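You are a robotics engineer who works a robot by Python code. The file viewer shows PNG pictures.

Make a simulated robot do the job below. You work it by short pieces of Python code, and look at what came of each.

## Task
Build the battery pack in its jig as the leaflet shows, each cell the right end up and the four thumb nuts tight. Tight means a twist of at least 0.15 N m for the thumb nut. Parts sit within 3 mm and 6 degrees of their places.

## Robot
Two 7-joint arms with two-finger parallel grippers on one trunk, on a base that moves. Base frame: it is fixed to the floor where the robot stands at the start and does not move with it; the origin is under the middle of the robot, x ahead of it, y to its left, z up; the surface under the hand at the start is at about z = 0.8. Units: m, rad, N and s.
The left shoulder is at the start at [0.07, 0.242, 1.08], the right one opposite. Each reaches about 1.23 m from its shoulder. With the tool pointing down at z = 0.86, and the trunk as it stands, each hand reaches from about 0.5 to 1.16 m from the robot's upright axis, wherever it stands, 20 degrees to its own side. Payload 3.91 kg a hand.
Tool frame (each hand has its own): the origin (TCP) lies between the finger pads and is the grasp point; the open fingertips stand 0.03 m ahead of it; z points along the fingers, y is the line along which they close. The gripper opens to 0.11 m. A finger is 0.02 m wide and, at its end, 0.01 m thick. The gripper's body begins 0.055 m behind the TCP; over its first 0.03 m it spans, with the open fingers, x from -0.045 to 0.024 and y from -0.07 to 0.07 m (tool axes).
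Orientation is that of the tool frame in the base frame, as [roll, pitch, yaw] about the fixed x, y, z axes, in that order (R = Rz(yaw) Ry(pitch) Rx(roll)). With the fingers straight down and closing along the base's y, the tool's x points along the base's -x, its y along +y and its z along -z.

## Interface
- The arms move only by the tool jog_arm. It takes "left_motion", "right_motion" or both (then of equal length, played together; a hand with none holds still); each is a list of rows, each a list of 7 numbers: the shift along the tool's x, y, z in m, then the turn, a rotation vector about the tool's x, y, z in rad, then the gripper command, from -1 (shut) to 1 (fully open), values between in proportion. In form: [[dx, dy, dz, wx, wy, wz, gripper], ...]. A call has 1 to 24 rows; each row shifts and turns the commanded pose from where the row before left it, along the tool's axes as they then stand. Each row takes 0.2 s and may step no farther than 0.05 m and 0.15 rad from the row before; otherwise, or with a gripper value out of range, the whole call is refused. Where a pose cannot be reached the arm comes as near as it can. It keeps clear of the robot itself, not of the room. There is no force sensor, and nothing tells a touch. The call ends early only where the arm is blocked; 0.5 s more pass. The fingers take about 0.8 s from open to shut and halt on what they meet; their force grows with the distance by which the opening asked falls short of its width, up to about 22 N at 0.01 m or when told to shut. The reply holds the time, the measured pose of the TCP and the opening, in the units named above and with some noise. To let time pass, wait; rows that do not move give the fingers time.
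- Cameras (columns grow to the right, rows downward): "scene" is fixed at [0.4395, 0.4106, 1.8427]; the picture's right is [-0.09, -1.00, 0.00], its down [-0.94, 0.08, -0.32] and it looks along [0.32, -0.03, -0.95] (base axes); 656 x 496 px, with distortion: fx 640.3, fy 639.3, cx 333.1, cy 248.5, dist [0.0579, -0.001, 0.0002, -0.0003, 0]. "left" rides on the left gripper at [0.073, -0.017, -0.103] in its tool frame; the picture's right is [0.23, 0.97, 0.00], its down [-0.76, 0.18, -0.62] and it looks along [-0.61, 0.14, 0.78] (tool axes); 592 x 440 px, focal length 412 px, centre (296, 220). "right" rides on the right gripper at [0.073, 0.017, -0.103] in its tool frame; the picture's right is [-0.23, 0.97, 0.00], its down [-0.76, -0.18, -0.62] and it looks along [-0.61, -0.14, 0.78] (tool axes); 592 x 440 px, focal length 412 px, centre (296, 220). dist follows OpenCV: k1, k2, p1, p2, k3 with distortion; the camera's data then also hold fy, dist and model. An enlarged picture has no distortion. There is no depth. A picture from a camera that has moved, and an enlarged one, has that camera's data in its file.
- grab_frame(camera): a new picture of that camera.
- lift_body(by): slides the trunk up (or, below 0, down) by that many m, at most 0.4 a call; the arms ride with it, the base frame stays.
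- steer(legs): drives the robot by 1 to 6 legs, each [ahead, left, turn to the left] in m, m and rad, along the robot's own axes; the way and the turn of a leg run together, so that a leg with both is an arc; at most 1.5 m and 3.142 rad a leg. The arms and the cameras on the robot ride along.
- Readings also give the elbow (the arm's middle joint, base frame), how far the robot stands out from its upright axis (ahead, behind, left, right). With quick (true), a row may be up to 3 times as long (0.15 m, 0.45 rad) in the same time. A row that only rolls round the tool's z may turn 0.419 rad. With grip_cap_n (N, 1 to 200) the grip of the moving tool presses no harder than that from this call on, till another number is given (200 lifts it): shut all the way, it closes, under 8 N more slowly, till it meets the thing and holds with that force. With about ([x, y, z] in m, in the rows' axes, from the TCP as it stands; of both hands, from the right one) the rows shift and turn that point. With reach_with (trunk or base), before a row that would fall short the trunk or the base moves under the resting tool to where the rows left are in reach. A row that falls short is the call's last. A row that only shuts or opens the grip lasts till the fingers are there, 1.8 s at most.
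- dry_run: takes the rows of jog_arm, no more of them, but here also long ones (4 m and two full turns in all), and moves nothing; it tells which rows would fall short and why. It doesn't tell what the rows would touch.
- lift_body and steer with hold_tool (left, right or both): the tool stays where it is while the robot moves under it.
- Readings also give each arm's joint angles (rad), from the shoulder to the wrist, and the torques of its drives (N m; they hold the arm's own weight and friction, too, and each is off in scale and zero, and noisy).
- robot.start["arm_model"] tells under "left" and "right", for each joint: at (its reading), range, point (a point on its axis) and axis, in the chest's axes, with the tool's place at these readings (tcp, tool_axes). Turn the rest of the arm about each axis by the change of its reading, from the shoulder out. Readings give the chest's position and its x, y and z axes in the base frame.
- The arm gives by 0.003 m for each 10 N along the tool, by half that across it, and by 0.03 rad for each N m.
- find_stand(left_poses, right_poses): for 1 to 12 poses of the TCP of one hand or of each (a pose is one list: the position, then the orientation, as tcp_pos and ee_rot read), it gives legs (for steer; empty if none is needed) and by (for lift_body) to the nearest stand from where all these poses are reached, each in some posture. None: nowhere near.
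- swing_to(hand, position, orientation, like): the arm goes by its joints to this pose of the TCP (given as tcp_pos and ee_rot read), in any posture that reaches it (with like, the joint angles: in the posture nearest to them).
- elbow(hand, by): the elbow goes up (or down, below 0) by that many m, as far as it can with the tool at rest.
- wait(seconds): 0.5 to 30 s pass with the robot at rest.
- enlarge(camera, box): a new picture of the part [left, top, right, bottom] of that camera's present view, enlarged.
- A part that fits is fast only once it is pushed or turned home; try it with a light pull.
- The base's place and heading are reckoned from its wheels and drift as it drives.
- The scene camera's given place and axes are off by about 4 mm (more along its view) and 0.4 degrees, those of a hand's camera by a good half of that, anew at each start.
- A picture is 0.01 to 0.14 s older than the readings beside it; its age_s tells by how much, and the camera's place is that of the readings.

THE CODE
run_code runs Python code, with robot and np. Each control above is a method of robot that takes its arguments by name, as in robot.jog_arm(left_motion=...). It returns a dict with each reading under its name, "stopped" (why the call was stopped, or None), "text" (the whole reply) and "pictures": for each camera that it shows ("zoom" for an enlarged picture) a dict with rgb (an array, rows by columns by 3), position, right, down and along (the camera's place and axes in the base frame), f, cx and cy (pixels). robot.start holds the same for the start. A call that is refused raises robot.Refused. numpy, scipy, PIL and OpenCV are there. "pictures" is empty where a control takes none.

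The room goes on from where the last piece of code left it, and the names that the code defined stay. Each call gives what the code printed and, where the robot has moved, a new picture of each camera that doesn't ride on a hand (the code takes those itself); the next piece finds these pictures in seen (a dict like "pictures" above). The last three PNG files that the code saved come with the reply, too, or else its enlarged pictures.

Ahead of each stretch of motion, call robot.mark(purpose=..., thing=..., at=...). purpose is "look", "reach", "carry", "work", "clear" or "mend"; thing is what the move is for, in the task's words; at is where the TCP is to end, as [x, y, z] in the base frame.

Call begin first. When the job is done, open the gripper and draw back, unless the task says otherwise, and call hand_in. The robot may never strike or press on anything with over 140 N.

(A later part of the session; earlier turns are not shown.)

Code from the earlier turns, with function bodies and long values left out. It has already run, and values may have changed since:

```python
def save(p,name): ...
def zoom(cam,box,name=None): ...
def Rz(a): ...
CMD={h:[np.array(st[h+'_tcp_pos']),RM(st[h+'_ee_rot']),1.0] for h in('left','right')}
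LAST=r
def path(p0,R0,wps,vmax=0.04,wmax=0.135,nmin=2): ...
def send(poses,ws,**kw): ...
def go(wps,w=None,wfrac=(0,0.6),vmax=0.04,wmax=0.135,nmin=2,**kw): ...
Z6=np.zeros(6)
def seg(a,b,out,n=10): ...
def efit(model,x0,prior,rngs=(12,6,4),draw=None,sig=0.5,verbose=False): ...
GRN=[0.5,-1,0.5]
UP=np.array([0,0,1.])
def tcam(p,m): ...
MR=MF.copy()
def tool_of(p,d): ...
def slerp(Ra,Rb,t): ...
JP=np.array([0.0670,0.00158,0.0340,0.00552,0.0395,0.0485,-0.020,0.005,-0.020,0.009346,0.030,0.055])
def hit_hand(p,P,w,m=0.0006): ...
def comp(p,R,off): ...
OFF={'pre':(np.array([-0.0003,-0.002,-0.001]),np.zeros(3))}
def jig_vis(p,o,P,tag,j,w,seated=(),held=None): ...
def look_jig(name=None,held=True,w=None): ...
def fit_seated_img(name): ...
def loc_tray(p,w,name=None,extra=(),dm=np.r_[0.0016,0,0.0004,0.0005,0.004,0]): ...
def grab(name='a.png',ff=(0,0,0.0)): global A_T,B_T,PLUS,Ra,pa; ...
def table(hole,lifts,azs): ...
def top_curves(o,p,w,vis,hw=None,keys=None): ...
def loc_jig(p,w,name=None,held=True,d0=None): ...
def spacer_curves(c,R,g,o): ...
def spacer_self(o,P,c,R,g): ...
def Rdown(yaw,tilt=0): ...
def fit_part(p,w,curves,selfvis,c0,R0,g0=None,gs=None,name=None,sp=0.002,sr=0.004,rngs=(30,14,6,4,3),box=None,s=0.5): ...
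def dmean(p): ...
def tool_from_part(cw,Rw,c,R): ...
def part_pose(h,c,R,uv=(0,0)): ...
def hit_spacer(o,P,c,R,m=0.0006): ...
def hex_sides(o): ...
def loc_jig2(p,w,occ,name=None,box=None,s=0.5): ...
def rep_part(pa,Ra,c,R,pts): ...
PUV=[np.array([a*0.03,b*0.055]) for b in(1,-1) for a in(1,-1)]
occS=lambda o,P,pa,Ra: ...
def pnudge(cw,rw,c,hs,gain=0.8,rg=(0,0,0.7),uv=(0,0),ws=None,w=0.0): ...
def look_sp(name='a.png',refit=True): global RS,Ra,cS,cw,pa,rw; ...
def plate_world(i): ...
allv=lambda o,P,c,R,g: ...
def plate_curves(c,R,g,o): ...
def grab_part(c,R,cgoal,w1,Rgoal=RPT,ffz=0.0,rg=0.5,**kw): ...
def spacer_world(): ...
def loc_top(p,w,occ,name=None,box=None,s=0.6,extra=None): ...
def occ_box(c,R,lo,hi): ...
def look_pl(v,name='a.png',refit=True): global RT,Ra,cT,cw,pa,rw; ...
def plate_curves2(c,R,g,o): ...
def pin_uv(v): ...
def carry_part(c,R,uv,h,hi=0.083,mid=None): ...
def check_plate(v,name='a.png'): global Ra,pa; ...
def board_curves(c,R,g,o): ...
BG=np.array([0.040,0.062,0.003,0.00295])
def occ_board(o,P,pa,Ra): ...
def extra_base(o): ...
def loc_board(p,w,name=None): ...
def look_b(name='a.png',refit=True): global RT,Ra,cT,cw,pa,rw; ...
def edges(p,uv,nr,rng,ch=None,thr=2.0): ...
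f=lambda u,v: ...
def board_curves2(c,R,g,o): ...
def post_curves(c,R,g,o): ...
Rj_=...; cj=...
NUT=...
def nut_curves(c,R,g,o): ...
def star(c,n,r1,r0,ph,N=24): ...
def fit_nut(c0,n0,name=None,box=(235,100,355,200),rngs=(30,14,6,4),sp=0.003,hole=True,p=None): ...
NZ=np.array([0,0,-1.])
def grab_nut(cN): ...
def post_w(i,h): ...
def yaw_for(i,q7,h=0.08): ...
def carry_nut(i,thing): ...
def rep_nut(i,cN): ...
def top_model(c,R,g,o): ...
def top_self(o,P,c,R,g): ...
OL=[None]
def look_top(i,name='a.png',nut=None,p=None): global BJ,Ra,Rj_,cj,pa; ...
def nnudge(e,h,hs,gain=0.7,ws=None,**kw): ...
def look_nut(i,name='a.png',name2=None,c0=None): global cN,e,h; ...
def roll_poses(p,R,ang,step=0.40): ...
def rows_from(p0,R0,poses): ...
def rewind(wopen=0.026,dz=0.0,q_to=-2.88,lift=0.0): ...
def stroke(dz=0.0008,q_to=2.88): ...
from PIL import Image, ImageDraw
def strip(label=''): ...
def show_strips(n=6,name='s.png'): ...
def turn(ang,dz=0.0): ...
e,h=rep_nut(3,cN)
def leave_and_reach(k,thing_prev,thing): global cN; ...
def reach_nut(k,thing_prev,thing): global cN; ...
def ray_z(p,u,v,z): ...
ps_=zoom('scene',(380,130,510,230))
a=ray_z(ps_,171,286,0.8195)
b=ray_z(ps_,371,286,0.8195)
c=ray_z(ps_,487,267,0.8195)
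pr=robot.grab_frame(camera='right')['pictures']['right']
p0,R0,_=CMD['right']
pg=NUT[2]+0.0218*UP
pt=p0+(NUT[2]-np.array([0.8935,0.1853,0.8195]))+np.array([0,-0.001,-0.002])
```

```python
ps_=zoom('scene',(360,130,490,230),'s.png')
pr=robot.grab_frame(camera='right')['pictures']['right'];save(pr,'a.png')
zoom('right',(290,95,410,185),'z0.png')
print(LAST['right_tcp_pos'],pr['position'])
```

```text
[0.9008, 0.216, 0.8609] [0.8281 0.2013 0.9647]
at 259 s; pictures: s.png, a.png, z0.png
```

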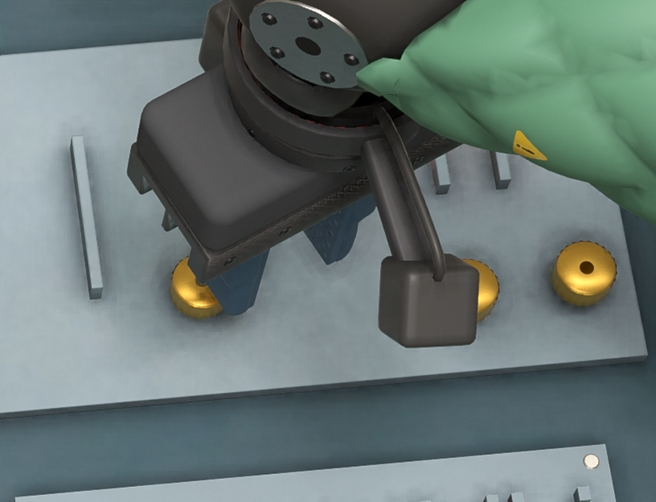

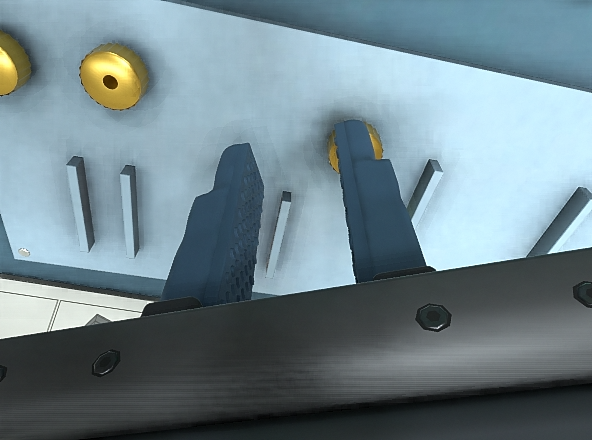

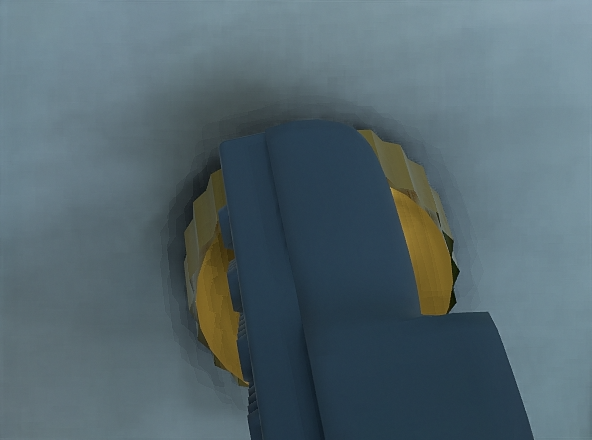

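```python
a=ray_z(ps_,203,283,0.8195);c=ray_z(ps_,586.5,267,0.8195);print('scene',a-c+NUT[4])
b3=ray_z(pr,110,82,0.8195);b=ray_z(pr,354.5,152,0.8195);print('hand',b-b3+NUT[3], b)
pos,Rt=tool_of(pr,Z6);c0=Rt.T@(b-pos);print(c0)
cN=fit_nut(c0,NZ,'a.png',box=(295,100,415,190),hole=False)
print(pos+Rt@cN)
```

```text
scene [0.9032 0.2385 0.8195]
hand [0.9033 0.2404 0.8195] [0.9024 0.2408 0.8195]
[-0.011   0.0213  0.0422]
nut top (tool) [-11.66  21.09  41.5 ] n 24 med 0.19 inl 0.96
[0.9031 0.2408 0.8202]
at 259 s; pictures: a.png
```

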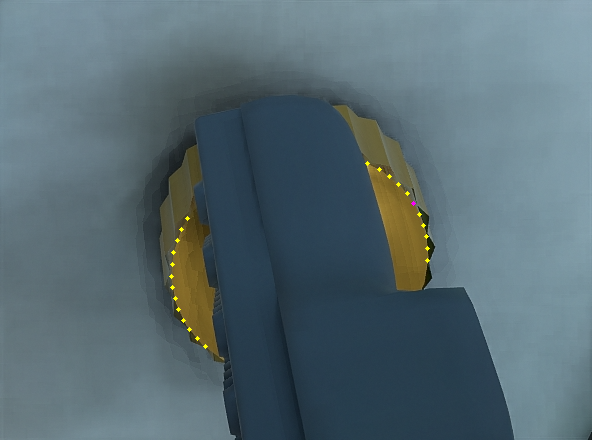

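```python
nw=pos+Rt@cN
for uv in [(287,200),(435,167),(585,198),(128,175)]:
    for z in (0.812,):
        X=ray_z(pr,*uv,z);print(uv,np.round(Rt.T@(X-nw)*1000,1))
NUT[2]=np.array([0.9033,0.2400,0.8195])
p0,R0,_=CMD['right']
pt=p0+R0@(cN-np.array([0,0,0.040]))
robot.mark(purpose='reach',thing='second thumb nut',at=[float(v) for v in NUT[2]+0.0218*UP])
go([(pt,R0)],w=0.029,nmin=3)
cN=fit_nut(np.array([0,0,0.040]),NZ,'a.png',box=(235,90,345,172))
```

```text
(287, 200) [-21.3 -33.    8.2]
(435, 167) [-18.8  33.2   8.2]
(585, 198) [-51.   99.2   8.2]
(128, 175) [  7.4 -97.4   8.2]
t 259.5 cmd [0.9022 0.2412 0.857 ] | cam-cmd [ 1.14 -1.    2.52] [ 0.6 -2.5  0.8] | tcp-cmd [-0.7  0.4  1.6] [ 2.3  0.1 -0.7] w 29.0
   q [1.449, 0.333, -1.609, 1.311, -1.669, 1.457, -2.599] tau [50.14, -2.67, 17.7, 2.99, 0.13, -0.51, -0.25] elb [0.5892, -0.1576, 1.1134] chest z 1.1784
nut top (tool) [-0.38  1.82 40.04] n 84 med 0.12 inl 1.00
at 260 s; pictures: scene, a.png
```

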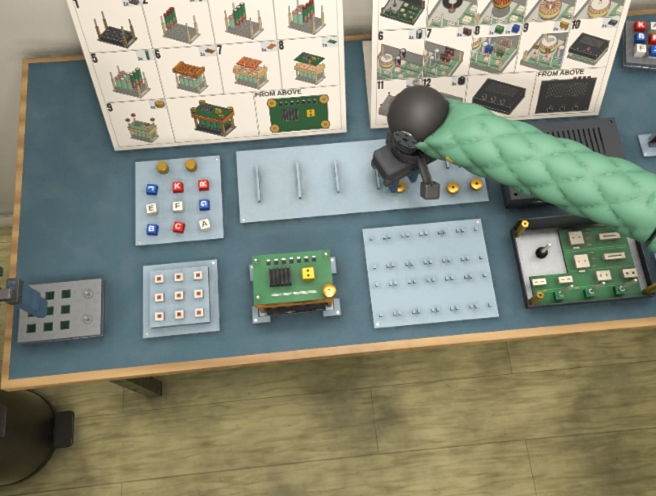

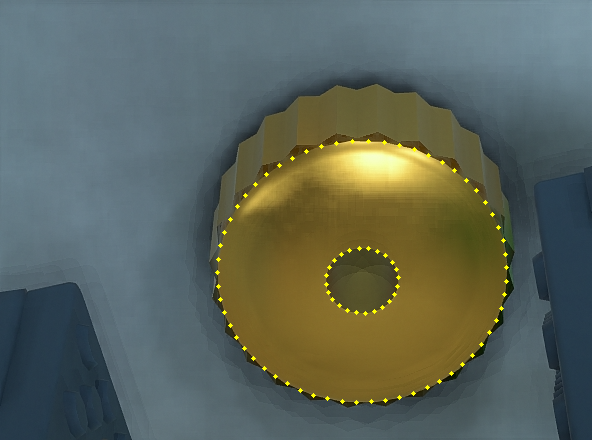

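```python
r=grab_nut(cN)
cN=fit_nut(np.array([0,0,0.022]),NZ,'a.png')
for i in (0,1,2): print(i,np.degrees(yaw_for(i,-2.88)))
```

```text
t 260.9 cmd [0.9018 0.243  0.839 ] | cam-cmd [ 0.4  -1.51  3.01] [-0.4  0.7 -1.9] | tcp-cmd [ 0.  -1.7  2.5] [ 1.9  1.  -0.7] w 20.6
   q [1.433, 0.33, -1.618, 1.302, -1.679, 1.442, -2.599] tau [51.22, -3.31, 19.89, 3.05, 0.39, -0.42, -0.05] elb [0.5853, -0.15, 1.1066] chest z 1.1784
nut top (tool) [ 0.04  0.02 21.24] n 70 med 0.14 inl 0.93
0 62.275938204131016
1 69.38808755173126
2 61.36626726189839
at 261 s; pictures: scene, a.png
```

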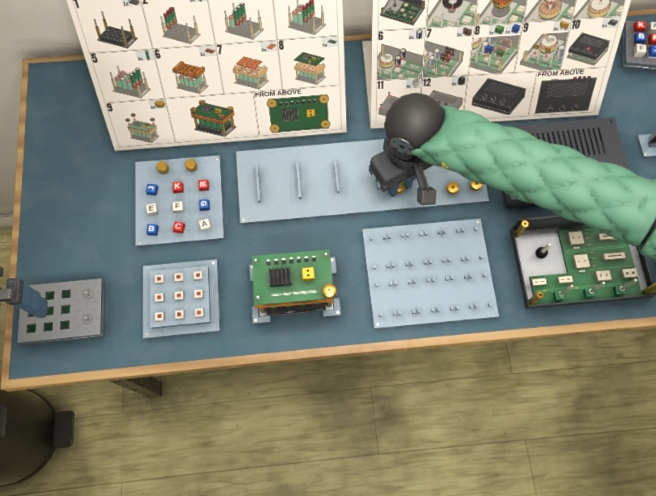

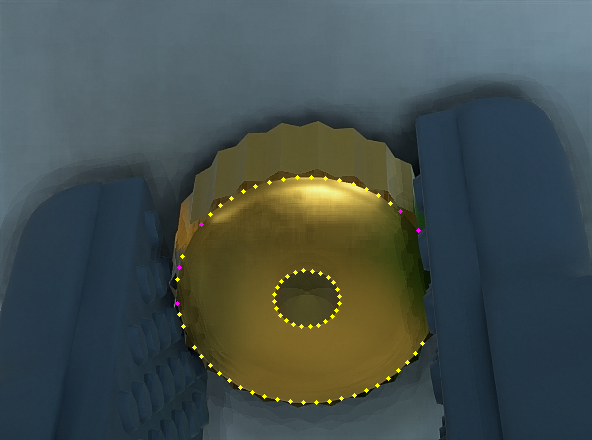

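```python
print(BG,JP)
NH=0.012
OFF['td']=(np.array([0.0003,-0.0015,0.002]),np.array([0.,-0.001,-0.001]))
def carry_nut2(i,thing,hfoot=0.088):
    y=yaw_for(i,-2.88);p0,R0,_=CMD['right'];Rt=Rdown(y);pt,Rt=comp(post_w(i,hfoot+NH)-Rt@cN,Rt,OFF['td'])
    top=pt+0.006*UP;d=top-p0;d[2]=0;L=np.linalg.norm(d);d/=L;pm=p0+d*L*0.35;pm[2]=top[2]
    ps=path(p0,R0,[(p0+0.025*UP,R0),(pm,slerp(R0,Rt,0.45)),(top-0.015*d,Rt),(pt,Rt)],vmax=0.04);print('yaw',np.degrees(y),[np.round((p+R@cN-NH*UP)*1000).astype(int).tolist() for p,R in ps])
    robot.mark(purpose='carry',thing=thing,at=[float(v) for v in post_w(i,0.0715+0.0216)])
    return send(ps,[0.0]*len(ps))
r=carry_nut2(0,'second thumb nut')
look_nut(0,'a.png')
```

```text
[0.04   0.062  0.003  0.0029] [ 0.067   0.0016  0.034   0.0055  0.0395  0.0485 -0.02    0.005  -0.02    0.0093  0.03    0.055 ]
yaw 62.275938204131016 [[902, 243, 821], [899, 248, 852], [888, 267, 882], [874, 293, 906], [857, 323, 920], [839, 356, 921], [821, 389, 921], [803, 422, 921], [784, 455, 921], [769, 483, 921], [762, 495, 915]]
t 263.6 cmd [0.7621 0.4953 0.9486] | cam-cmd [ 0.22 -2.05  2.52] [ 2.3 -2.3 -4.7] | tcp-cmd [ 0.3 -1.9  2.9] [ 0.6 -2.  -1.3] w 20.6
   q [1.532, 0.031, -1.578, 1.389, -1.616, 1.548, -2.873] tau [47.67, -3.08, 18.88, 2.66, 0.25, -0.55, -0.15] elb [0.6109, 0.0074, 1.1603] chest z 1.1788
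nut top (tool) [-0.02 -0.01 21.34] n 69 med 0.15 inl 0.87
part d [ 1.33  1.57 -1.61 -1.09 -0.79  4.63] n 124 med 0.17 inl 0.97
 geom [ 0.22  0.19 -4.87]
nut: top h 98.79 foot off [ 1.52 -0.11] lean [1.5 1.6] | offset [ 1.81 -1.58  0.89] [-1.6  0.5  0.5]
at 264 s; pictures: scene, a.png
```

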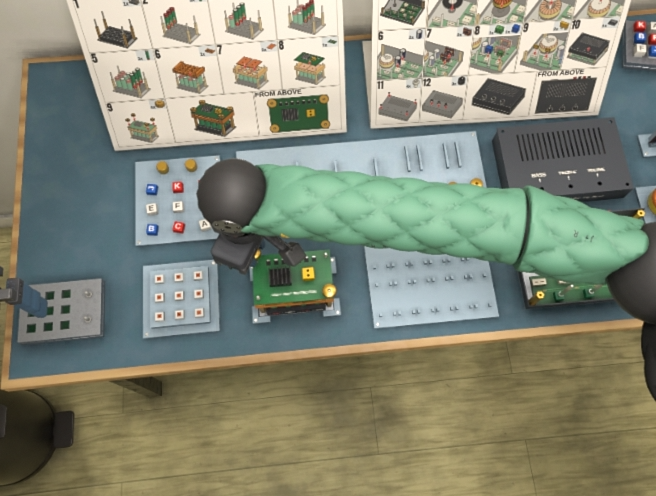

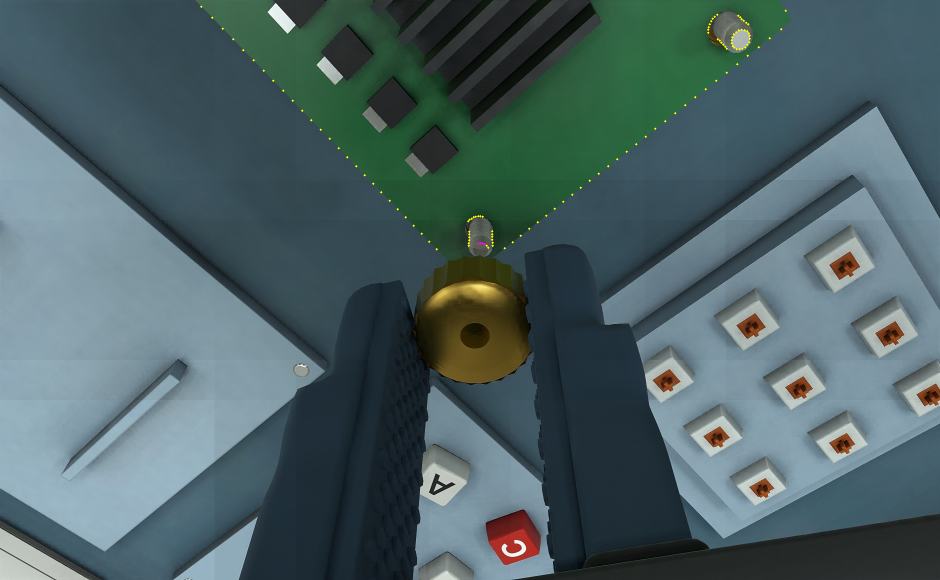

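```python
p=look_top.p;q=tcam(p,MR)
def jig_pt(u,v,h):
    d=np.array(q['along'])+np.array(q['right'])*(u-q['cx'])/q['f']+np.array(q['down'])*(v-q['cy'])/q['f'];o=Rj_.T@(q['position']-cj);d=Rj_.T@d;return o+d*(h-o[2])/d[2]
for uv in [(437,126),(459,148),(432,175),(409,152),(396,78),(417,100),(389,128),(367,105),(351,27),(373,50),(345,78),(322,54),(477,131),(602,20)]:
    print(uv,np.round(jig_pt(uv[0]*2,uv[1]*2,0.0585)*1000,1))
Image.fromarray(p['rgb'][0:560,500:1260]).save('a.png')
```

```text
(437, 126) [21.8 32.7 58.5]
(459, 148) [21.4 38.7 58.5]
(432, 175) [29.2 39.1 58.5]
(409, 152) [29.5 32.7 58.5]
(396, 78) [21.6 21.  58.5]
(417, 100) [21.4 26.5 58.5]
(389, 128) [29.1 26.7 58.5]
(367, 105) [29.2 20.8 58.5]
(351, 27) [21.5  9.3 58.5]
(373, 50) [21.3 14.7 58.5]
(345, 78) [28.8 14.7 58.5]
(322, 54) [28.9  8.9 58.5]
(477, 131) [16.6 38.6 58.5]
(602, 20) [-13.5  38.6  58.5]
at 264 s; pictures: a.png
```

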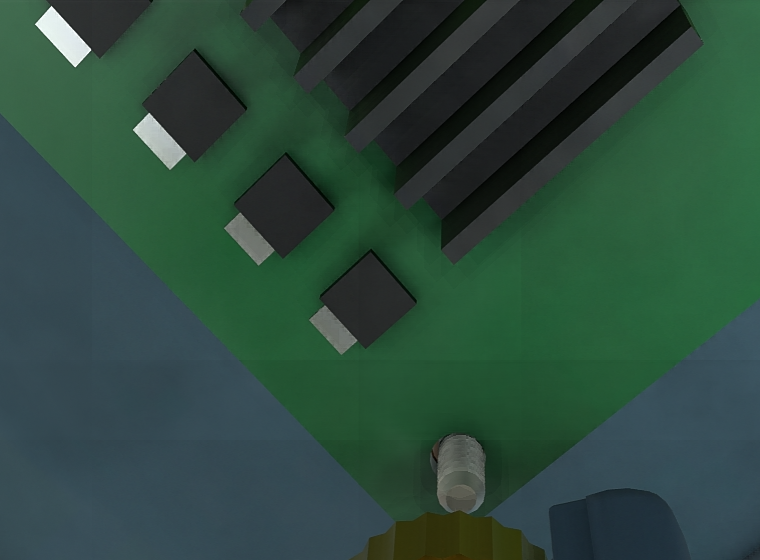

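```python
def chip_curves(c,R,k,ol,ks=range(7)):
    u0,u1,v0,hw,hc,ut,tw,pit=k;W=lambda u,v,h:c+R@np.array([u,v,h]);out=[];CH=[-1,2,-1]
    for j in ks:
        v=v0-pit*j
        h=0.056 if ol[0]<u0 else hc;out.append((seg(W(u0,v-hw*0.8,h),W(u0,v+hw*0.8,h),R@[-1,0,0],5),GRN_IN))
        for s in(1,-1):
            h=0.056 if (ol[1]-v)*s>hw else hc;out.append((seg(W(u0+0.001,v+s*hw,h),W(u1-0.001,v+s*hw,h),R@[0,s,0],5),GRN_IN))
        out.append((seg(W(ut,v-tw*0.8,0.0564),W(ut,v+tw*0.8,0.0564),R@[1,0,0],5),[-1,0,-1]))
    return out
GRN_IN=[-x for x in GRN];print(GRN)
ol=Rj_.T@(q['position']-cj);pos,Rt=tool_of(p,Z6)
k0=np.array([0.022,0.029,0.036,0.003,0.0583,0.0324,0.0025,0.012])
def m(x,vis):
    return [(p,q,cu,ch,(top_self(q['position'],cu[0],cj,Rj_,None)&~hit_hand(p,cu[0]@Rt.T+pos,0.0206)) if vis else None) for cu,ch in chip_curves(cj,Rj_,k0+x,ol)]
x,inf=efit(m,np.zeros(8),lambda x:x/np.array([1,1,1,1,0.3,1,1,0.02])/0.001,rngs=(10,6,3));KC=k0+x;print(np.round(KC*1000,2),inf['n'],inf['med'],inf['inl'])
Image.fromarray(inf['ims'][0][0:560,500:1260]).save('a.png')
```

```text
[0.5, -1, 0.5]
[22.35 29.   36.02  3.35 57.57 31.81  2.5  11.98] 70 0.27004624131838995 1.0
at 264 s; pictures: a.png
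```

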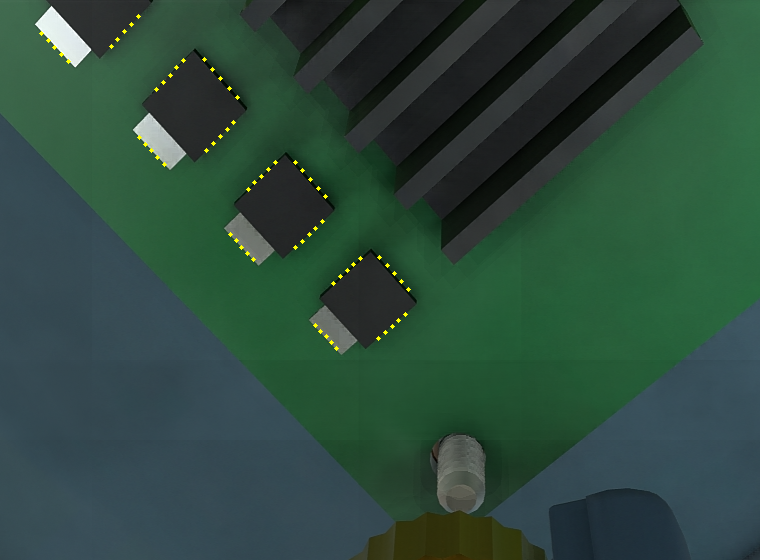

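```python
_tm=top_model
def top_model(c,R,g,o): return _tm(c,R,g,o)+chip_curves(c,R,KC,OL[0])
BJ=np.array([0.0003,0.0003,-0.0025])
r=nnudge(e,h,[0.091,0.084,0.0815],gain=1.0)
look_nut(0,'a.png')
```

```text
t 264.5 cmd [0.7606 0.4954 0.9313] | cam-cmd [ 1.13 -1.01  3.12] [ 2.3 -4.6 -2.2] | tcp-cmd [ 1.2 -0.8  1.6] [-0.3 -3.8 -1.3] w 20.6
   q [1.517, 0.03, -1.59, 1.389, -1.63, 1.532, -2.869] tau [47.86, -3.66, 19.36, 2.17, 0.44, -0.44, -0.06] elb [0.6084, 0.0084, 1.1493] chest z 1.1788
nut top (tool) [-0.01 -0.01 21.33] n 69 med 0.16 inl 0.93
part d [ 0.2  -0.07 -1.45 -0.22 -2.15  2.83] n 172 med 0.16 inl 0.98
 geom [ 0.25  0.17 -4.57]
nut: top h 82.27 foot off [-0.96  0.78] lean [0.6 2.4] | offset [ 0.82 -0.77  1.65] [-2.4 -0.4  1.1]
at 265 s; pictures: scene, a.png
```

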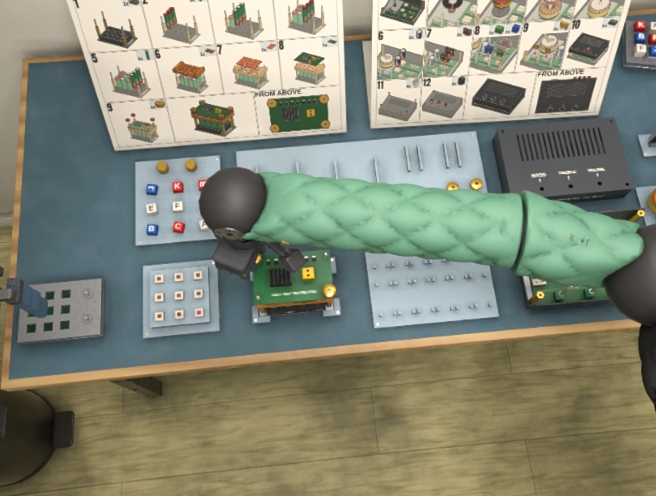

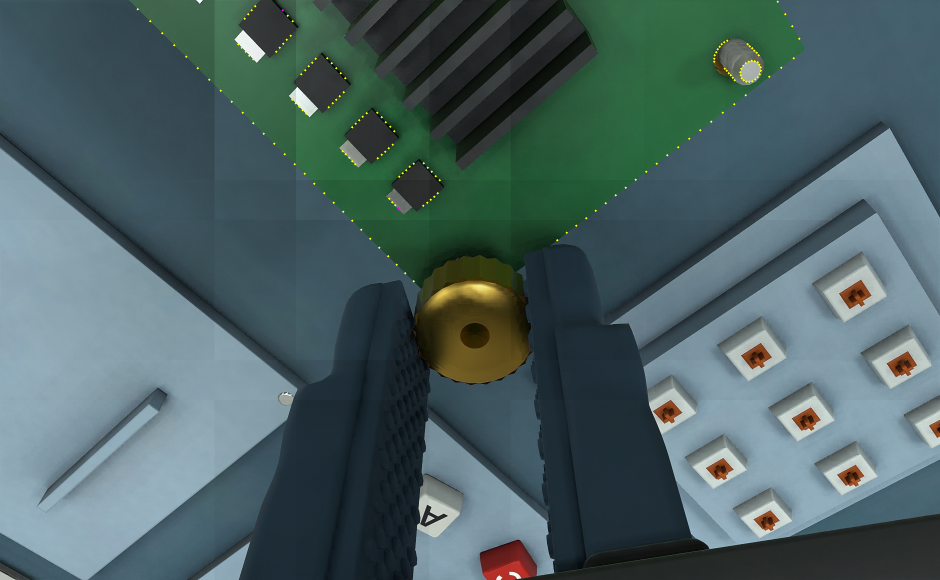

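```python
r=nnudge(e,h,[0.0805,0.0785,0.0770],gain=0.7)
look_nut(0,'a.png')
```

```text
t 265.4 cmd [0.7613 0.4949 0.926 ] | cam-cmd [ 0.87 -2.23  2.93] [ 2.8 -2.7 -2.4] | tcp-cmd [-0.6 -2.   3.4] [ 0.6 -2.  -1.3] w 20.6
   q [1.513, 0.031, -1.593, 1.389, -1.634, 1.527, -2.871] tau [48.15, -5.07, 18.53, 4.08, 0.46, -0.58, -0.12] elb [0.6066, 0.0086, 1.1467] chest z 1.1788
nut top (tool) [-0.01 -0.   21.32] n 69 med 0.17 inl 0.90
part d [ 1.1  -0.32 -0.53 -0.49 -2.31  3.37] n 169 med 0.18 inl 0.96
 geom [ 0.24  0.18 -4.33]
nut: top h 77.73 foot off [-0.43 -0.05] lean [2.4 2.1] | offset [ 0.74 -1.06  2.38] [-2.1  1.4  1.4]
at 265 s; pictures: scene, a.png
```

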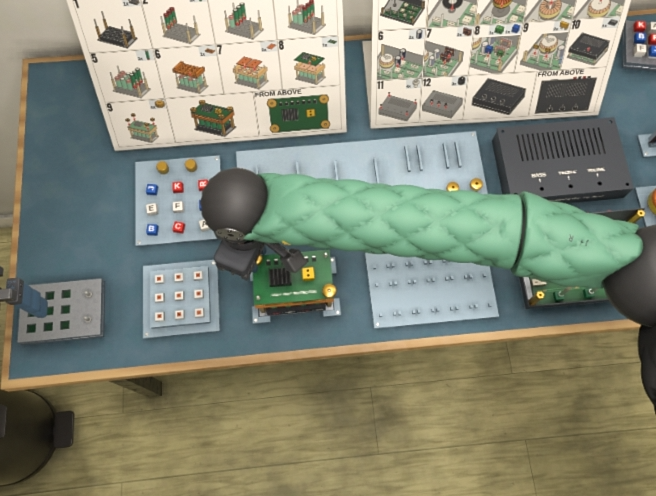

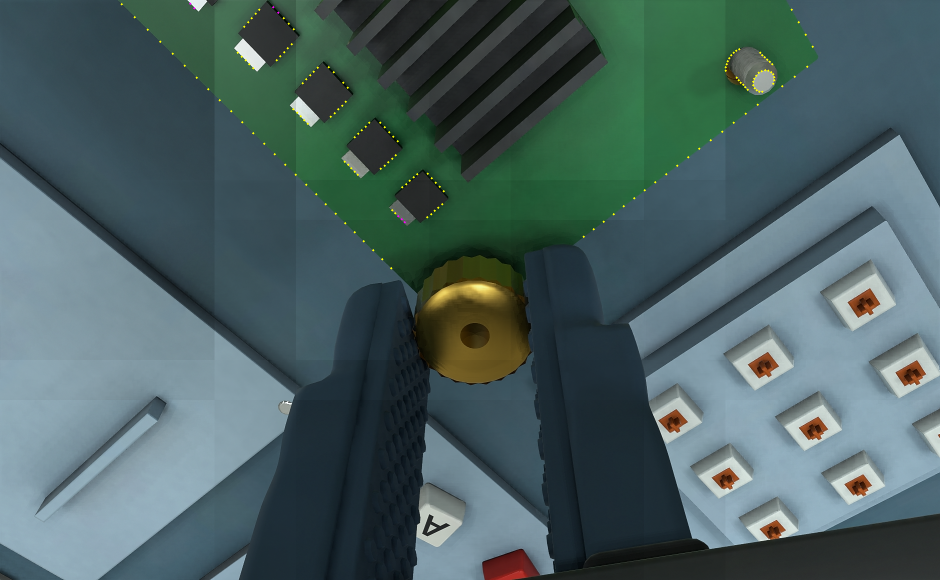

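```python
p=look_top.p;q=tcam(p,MR)
Image.fromarray(p['rgb'][100:460,780:1260]).resize((960,720),Image.BICUBIC).save('a.png')
pzf=zoom('right',(200,105,400,255),'z0.png')
```

```text
at 265 s; pictures: a.png, z0.png
```

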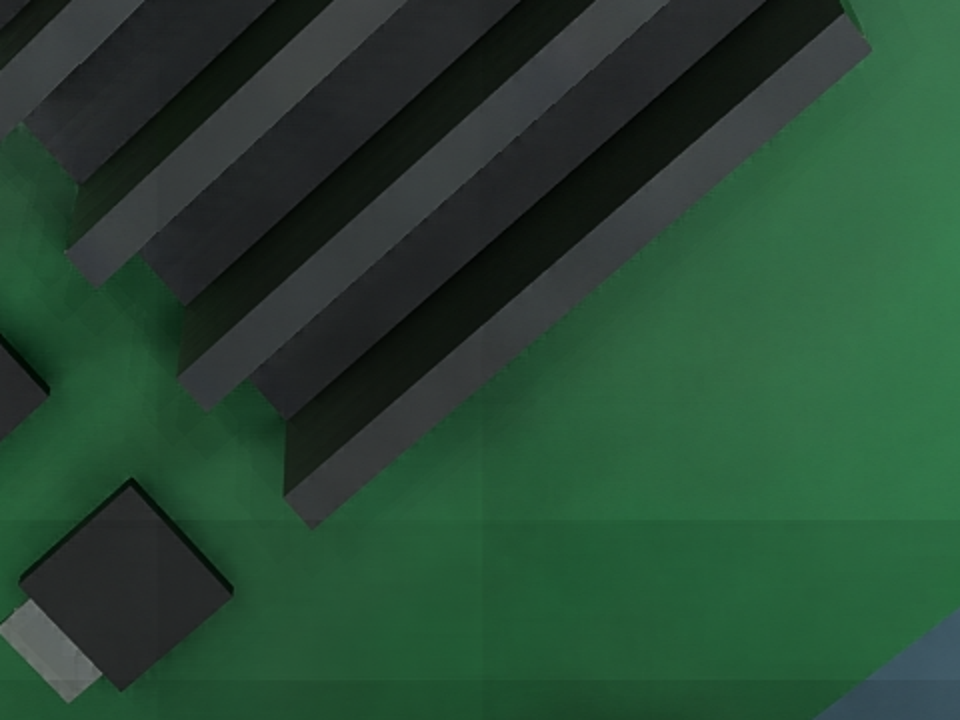

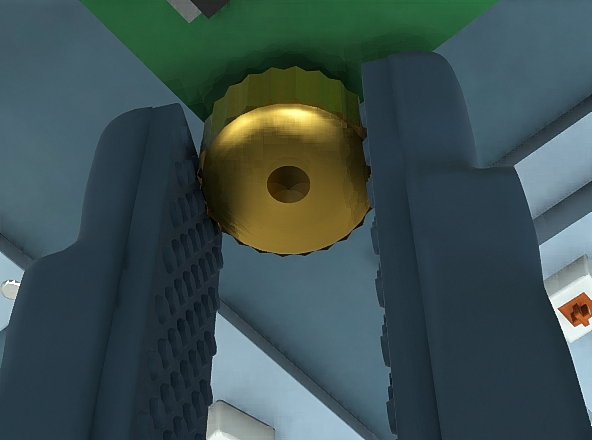

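```python
for uv in [(313,529),(872,48)]:
    for hh in (0.069,0.070,0.071):
        X=jig_pt(780+uv[0]/2-0.25,100+uv[1]/2-0.25,hh);print(uv,hh,np.round(X*1000,2),'d post0 %.2f post1 %.2f'%(1000*np.linalg.norm(X[:2]-PUV[0]),1000*np.linalg.norm(X[:2]-PUV[1])))
qf=tcam(pzf,MR)
def tool_pt(qf,u,v,ax,val):
    d=np.array(qf['along'])+np.array(qf['right'])*(u-qf['cx'])/qf['f']+np.array(qf['down'])*(v-qf['cy'])/qf['f'];o=np.array(qf['position']);return o+d*(val-o[ax])/d[ax]
for uv in [(362,64),(420,52),(440,56),(458,85),(468,130),(478,168),(516,166),(181,104),(140,108),(112,120),(96,155),(78,240),(32,260)]:
    print(uv,np.round(tool_pt(qf,*uv,0,0.009)*1000,1))
```

```text
(313, 529) 0.069 [14.54 36.2  69.  ] d post0 24.34 post1 48.34
(313, 529) 0.07 [14.28 35.92 70.  ] d post0 24.72 post1 48.21
(313, 529) 0.071 [14.02 35.64 71.  ] d post0 25.11 post1 48.09
(872, 48) 0.069 [-13.59  36.24  69.  ] d post0 47.46 post1 24.92
(872, 48) 0.07 [-13.64  35.95  70.  ] d post0 47.62 post1 25.11
(872, 48) 0.071 [-13.69  35.67  71.  ] d post0 47.77 post1 25.29
(362, 64) [ 9.  11.1 30.1]
(420, 52) [ 9. 18. 30.]
(440, 56) [ 9.  20.2 27.9]
(458, 85) [ 9.  21.5 20. ]
(468, 130) [ 9.  21.4  9.8]
(478, 168) [ 9.  21.5  2. ]
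(516, 166) [ 9.  25.1  1. ]
(181, 104) [  9.  -11.3  29.7]
(140, 108) [  9.  -16.6  31. ]
(112, 120) [  9.  -20.1  29.4]
(96, 155) [  9.  -21.   21.3]
(78, 240) [  9.  -20.7   3.4]
(32, 260) [  9.  -25.4   1.3]
at 265 s; pictures: none, as the robot has not moved
```

```python
r=nnudge(e,h,[0.075,0.072,0.0706],gain=0.6)
cN=fit_nut(cN,NZ,None,hole=False,rngs=(12,6,3));look_top(0,'a.png',nut=cN);e,h=rep_nut(0,cN)
```

```text
t 266.2 cmd [0.7616 0.4949 0.9189] | cam-cmd [ 0.62 -2.66  3.46] [ 2.8 -4.6 -4.5] | tcp-cmd [-0.4 -1.5  3.1] [-0.3 -3.8 -1.3] w 20.3
   q [1.506, 0.03, -1.599, 1.386, -1.637, 1.522, -2.871] tau [43.84, -4.82, 17.45, 1.47, 0.24, -0.51, -0.08] elb [0.6109, 0.0074, 1.1453] chest z 1.1789
nut top (tool) [-0.15 -0.05 21.75] n 43 med 0.29 inl 0.86
part d [ 1.7  -0.14 -0.24  0.12 -3.    2.09] n 171 med 0.21 inl 0.96
 geom [ 0.28  0.17 -4.09]
nut: top h 70.99 foot off [0.19 0.08] lean [1.3 2.4] | offset [ 0.97 -1.05  3.2 ] [-2.4  0.3 -1.9]
at 266 s; pictures: scene, a.png
```

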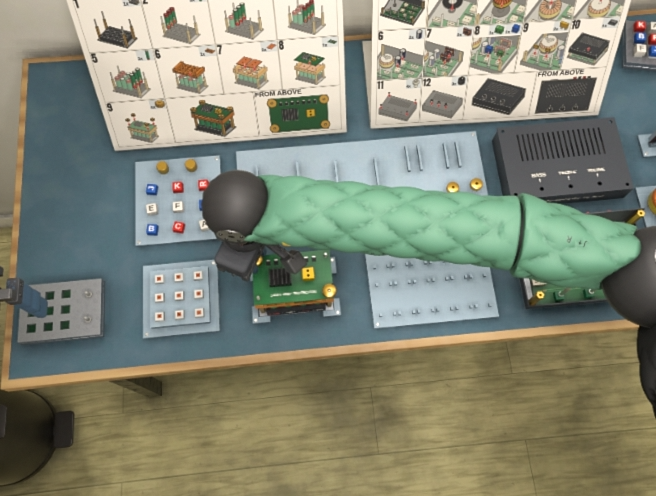

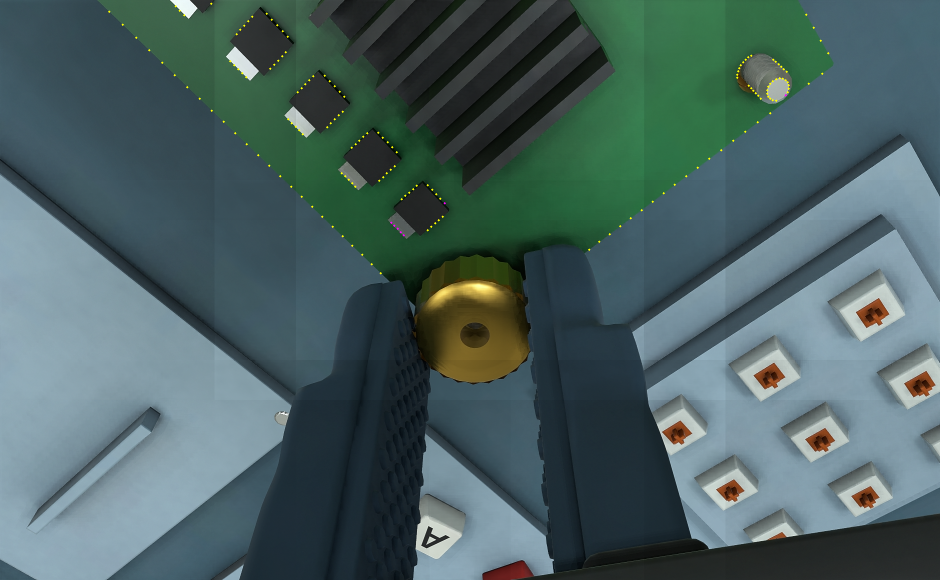

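```python
robot.mark(purpose='work',thing='second thumb nut',at=[float(v) for v in post_w(0,0.068+0.022)])
STR=[];strip('start')
r=stroke(0.0008);strip('stroke 1')
def look2(i,name='a.png'):
    global cN,e,h
    cN=fit_nut(np.array([0,0,np.clip(cN[2],0.0205,0.0235)]),NZ,None,hole=False,rngs=(16,8,4,3));look_top(i,name,nut=cN);e,h=rep_nut(i,cN)
look2(0);show_strips()
```

```text
t 269.6 cmd [0.7616 0.4949 0.9181] | cam-cmd [ 0.04 -2.05  2.37] [-1.2 -3.9  1.2] | tcp-cmd [ 1.4 -1.2  3. ] [-3.9 -2.8  2.5] w 19.7
   q [1.386, 0.021, -1.429, 1.384, -1.791, 1.663, 2.857] tau [45.28, -5.63, 16.41, 5.06, 0.14, -0.47, -0.23] elb [0.5994, 0.0119, 1.0797] chest z 1.173
nut top (tool) [ 0.02 -0.02 21.17] n 44 med 0.26 inl 0.91
part d [ 1.15  1.1   0.6  -2.74 -1.08 13.87] n 158 med 0.18 inl 0.97
 geom [ 0.21  0.24 -4.68]
nut: top h 70.59 foot off [0.06 0.  ] lean [-3.8  5.1] | offset [ 0.76 -0.91  3.02] [-5.1 -4.8 15.6]
at 270 s; pictures: scene, a.png, s.png
```

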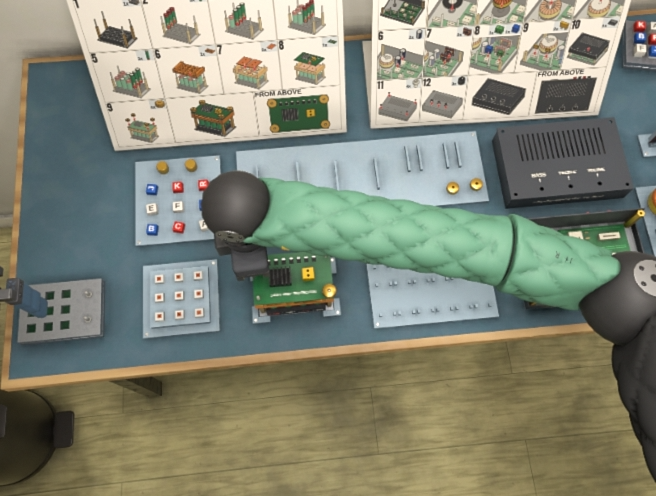

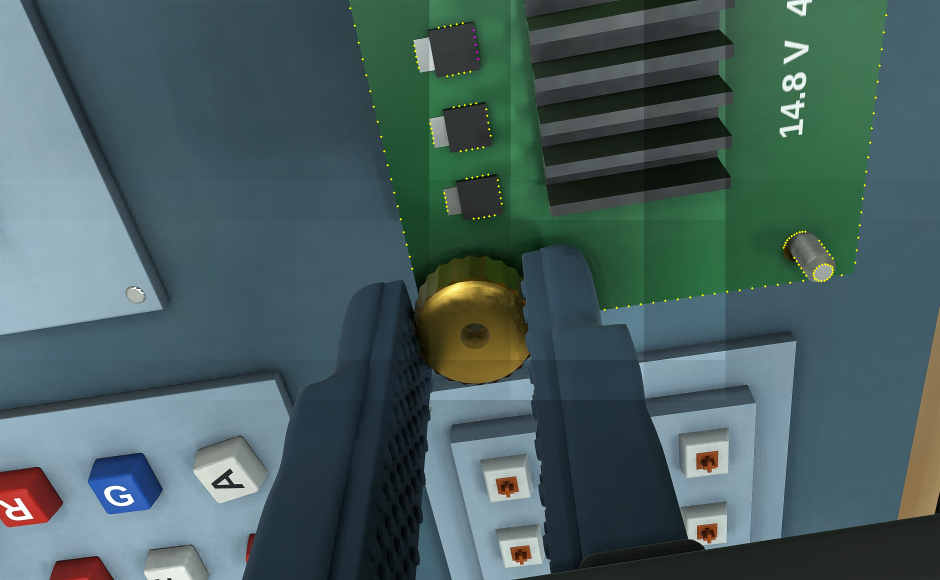

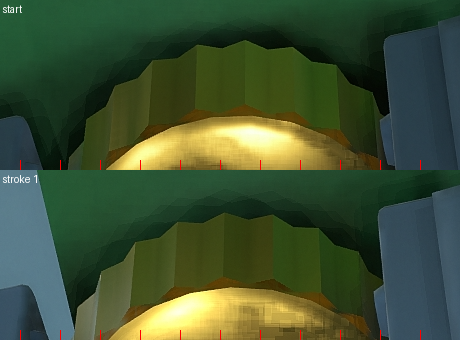

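```python
def rewind_lift(htop,dz=0.0,wopen=0.027,q_to=-2.88):
    p0,R0,_=CMD['right'];ang=q_to-LAST['right_joint angles'][6];s=np.sign(ang)
    lift=0.0745-(htop-(0.0288-cN[2]));pu=p0+lift*UP;p1=p0+dz*UP
    mid=ang-2*0.14*s;n=int(np.ceil(abs(mid)/0.41))
    ps=[(p0,R0),(p0+0.65*lift*UP,R0),(pu,R0@Rz(0.14*s))]+[(pu,R0@Rz(0.14*s+mid*(k+1)/n)) for k in range(n)]
    R1=R0@Rz(ang);ps+=[(p1+0.5*(pu-p1),R1),(p1,R1),(p1,R1)]
    print('lift %.1f'%(lift*1000),len(ps))
    return send(ps,[wopen]*(len(ps)-1)+[0.0])
r=rewind_lift(0.0706,dz=0.001);strip('regrip')
look2(0)
r=stroke(0.0007);strip('stroke 2');look2(0,'b.png');show_strips()
```

```text
lift 11.5 20
t 274.5 cmd [0.7616 0.4949 0.9191] | cam-cmd [ 0.15 -1.41  0.74] [-2.1  0.2 -1.5] | tcp-cmd [ 0.7 -1.3  0.4] [-5.   2.4  2.7] w 20.7
   q [1.52, 0.028, -1.607, 1.382, -1.62, 1.518, -2.862] tau [48.81, -4.18, 19.89, 1.17, 0.11, -0.26, 0.1] elb [0.6078, 0.0104, 1.1414] chest z 1.173
nut top (tool) [ 0.18 -0.01 19.83] n 41 med 0.22 inl 0.93
part d [ 1.2   0.9  -0.19  0.04 -2.36  2.38] n 173 med 0.21 inl 0.98
 geom [ 0.28  0.16 -3.81]
nut: top h 70.44 foot off [ 0.06 -0.05] lean [5.8 6.7] | offset [ 1.16 -0.77  0.53] [-6.8  4.8  1.4]
t 278.5 cmd [0.7616 0.4949 0.9184] | cam-cmd [ 1.16 -2.2   1.16] [-0.9 -1.8  0.3] | tcp-cmd [ 0.5 -2.1  0.7] [-2.1  0.5 -1.5] w 19.9
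   q [1.365, 0.021, -1.408, 1.386, -1.813, 1.679, 2.859] tau [50.4, -7.94, 21.52, 7.82, 0.37, -0.49, -0.18] elb [0.5968, 0.0135, 1.0722] chest z 1.1755
nut top (tool) [-0.49  0.   20.05] n 44 med 0.20 inl 0.91
part d [ 0.89  0.02 -0.42  0.74 -0.73 -1.38] n 156 med 0.13 inl 1.00
 geom [ 0.26  0.24 -3.18]
nut: top h 69.78 foot off [0.   0.05] lean [1.8 4.7] | offset [ 0.93 -1.39  0.79] [-4.7  0.8 -0.6]
at 279 s; pictures: scene, a.png, b.png, s.png
```

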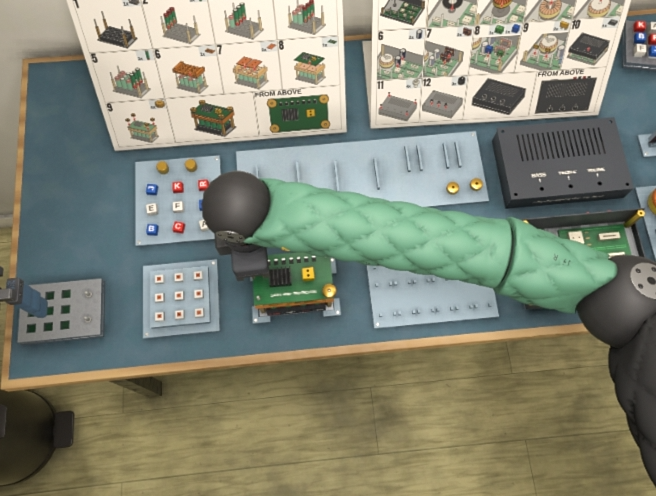

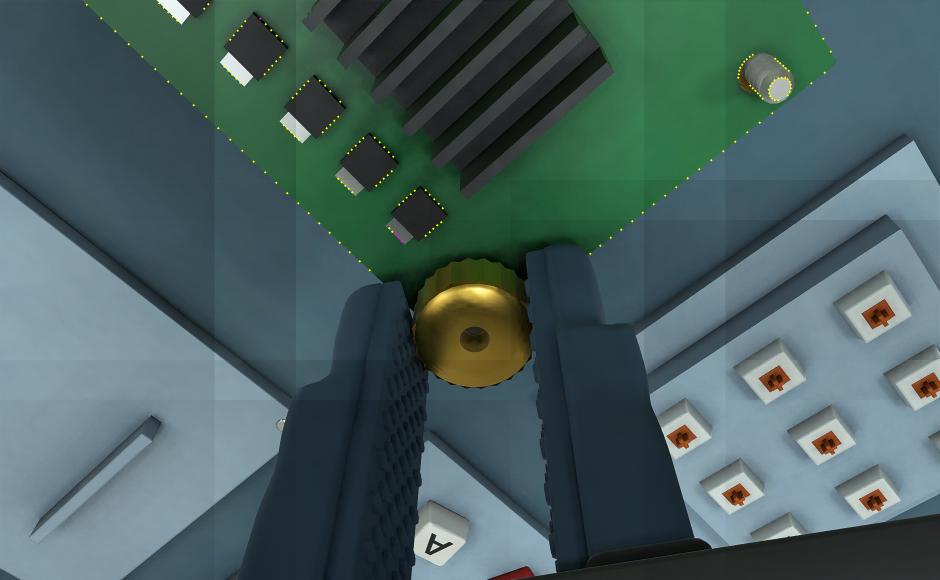

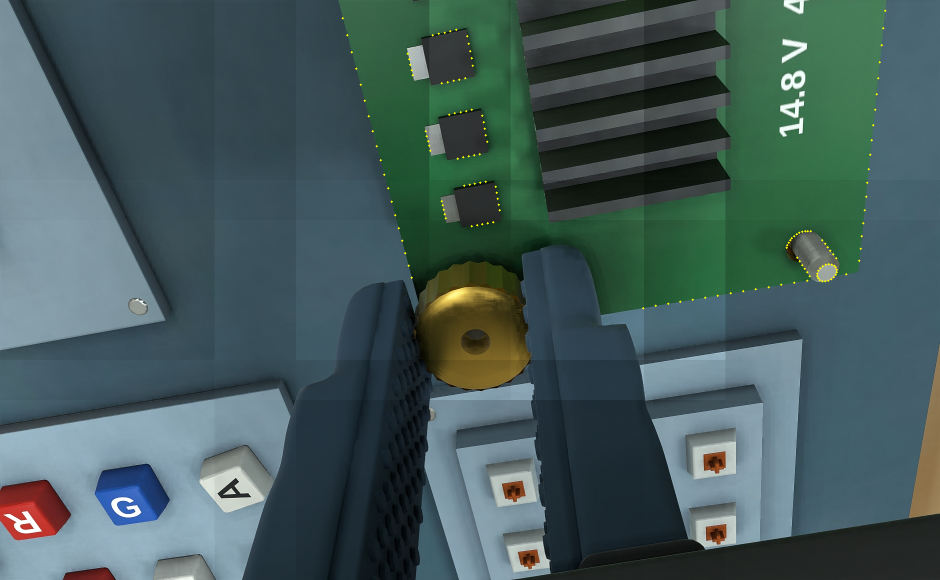

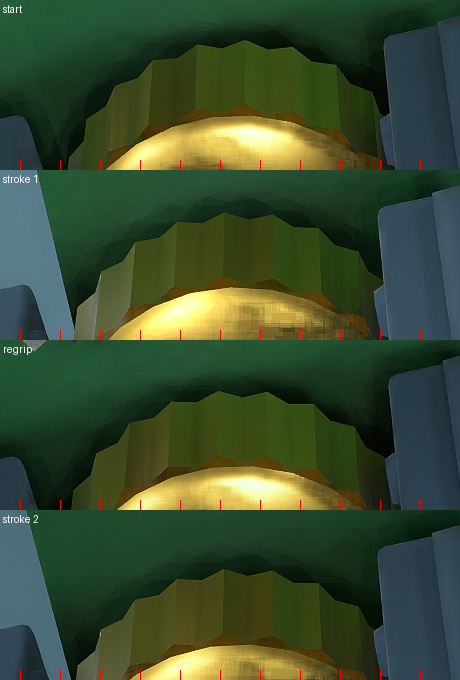

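```python
STR=[]
r=rewind_lift(h,dz=0.0015);look2(0,None)
r=stroke(0.0007);strip('stroke 3');look2(0,None)
r=rewind_lift(h,dz=float(np.clip(0.0217-cN[2],-0.001,0.001)));look2(0,None);strip('regrip')
r=stroke(0.0007);strip('stroke 4');look2(0,'b.png');show_strips()
```

```text
lift 13.5 20
t 283.9 cmd [0.7616 0.4949 0.9199] | cam-cmd [ 0.63 -1.91  3.73] [-1.5 -0.9  0.3] | tcp-cmd [ 0.3 -0.2  3.5] [-2.5 -1.4 -1.3] w 20.9
   q [1.517, 0.028, -1.602, 1.384, -1.625, 1.524, -2.857] tau [43.45, -5.93, 15.81, 2.99, 0.15, -0.72, -0.22] elb [0.6089, 0.0078, 1.1455] chest z 1.1752
nut top (tool) [ 1.17 -0.54 21.7 ] n 23 med 0.77 inl 0.57
part d [ 1.6   0.22 -0.45  0.54 -2.35 -0.52] n 171 med 0.21 inl 0.98
 geom [ 0.28  0.17 -3.41]
nut: top h 72.10 foot off [ 0.15 -0.98] lean [5.2 5.9] | offset [ 1.27 -0.6   3.25] [-5.9  4.1  0.3]
t 287.3 cmd [0.7616 0.4949 0.9192] | cam-cmd [ 0.39 -0.15  3.3 ] [ 2.4 -1.5 -1.2] | tcp-cmd [-0.8 -1.1  2.6] [ 3.  -0.5 -1.5] w 19.6
   q [1.356, 0.017, -1.389, 1.386, -1.824, 1.693, 2.854] tau [46.09, -4.59, 17.83, 4.4, 0.14, -0.03, -0.05] elb [0.5984, 0.0135, 1.0671] chest z 1.1736
nut top (tool) [-0.05 -0.84 24.31] n 26 med 1.36 inl 0.46
part d [-0.21  0.7  -0.24 -3.24 -1.11 17.36] n 158 med 0.21 inl 0.97
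 geom [ 0.2   0.25 -4.93]
nut: top h 68.64 foot off [0.82 0.74] lean [-1.9  1.6] | offset [ 0.75 -0.41  3.11] [-1.6 -2.9 16.7]
lift 10.3 20
t 292.3 cmd [0.7616 0.4949 0.9182] | cam-cmd [ 1.98 -1.09  2.07] [ 1.9 -1.9 -1.3] | tcp-cmd [ 0.5 -1.8  2.6] [ 0.6 -2.  -1.3] w 20.6
   q [1.511, 0.03, -1.599, 1.386, -1.632, 1.524, -2.852] tau [48.17, -4.7, 18.6, 2.45, 0.46, -0.32, -0.09] elb [0.608, 0.0108, 1.1428] chest z 1.174
nut top (tool) [-0.23 -0.03 22.29] n 45 med 0.23 inl 0.91
part d [-0.34 -0.56  0.24  0.56 -3.22 -0.36] n 176 med 0.22 inl 0.95
 geom [ 0.27  0.17 -3.44]
nut: top h 68.85 foot off [0.15 0.09] lean [4.7 3.3] | offset [ 1.01 -1.09  2.29] [-3.3  3.6 -1.2]
t 295.8 cmd [0.7616 0.4949 0.9175] | cam-cmd [ 0.32 -0.59  3.08] [ 3.5 -1.4  0.4] | tcp-cmd [ 0.9 -1.5  3. ] [ 2.1 -2.5 -1.5] w 19.7
   q [1.333, 0.014, -1.367, 1.384, -1.852, 1.709, 2.845] tau [48.23, -7.56, 16.88, 5.98, 0.16, -0.37, -0.04] elb [0.5962, 0.0157, 1.0563] chest z 1.1764
nut top (tool) [ 0.16 -0.03 22.61] n 42 med 0.20 inl 0.90
part d [-0.09  0.79 -0.46  0.01 -0.93  1.48] n 159 med 0.13 inl 1.00
 geom [ 0.26  0.23 -3.4 ]
nut: top h 68.21 foot off [0.03 0.22] lean [1.4 0.4] | offset [ 0.88 -0.71  2.67] [-0.4  0.4  2.4]
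at 296 s; pictures: scene, b.png, s.png
```

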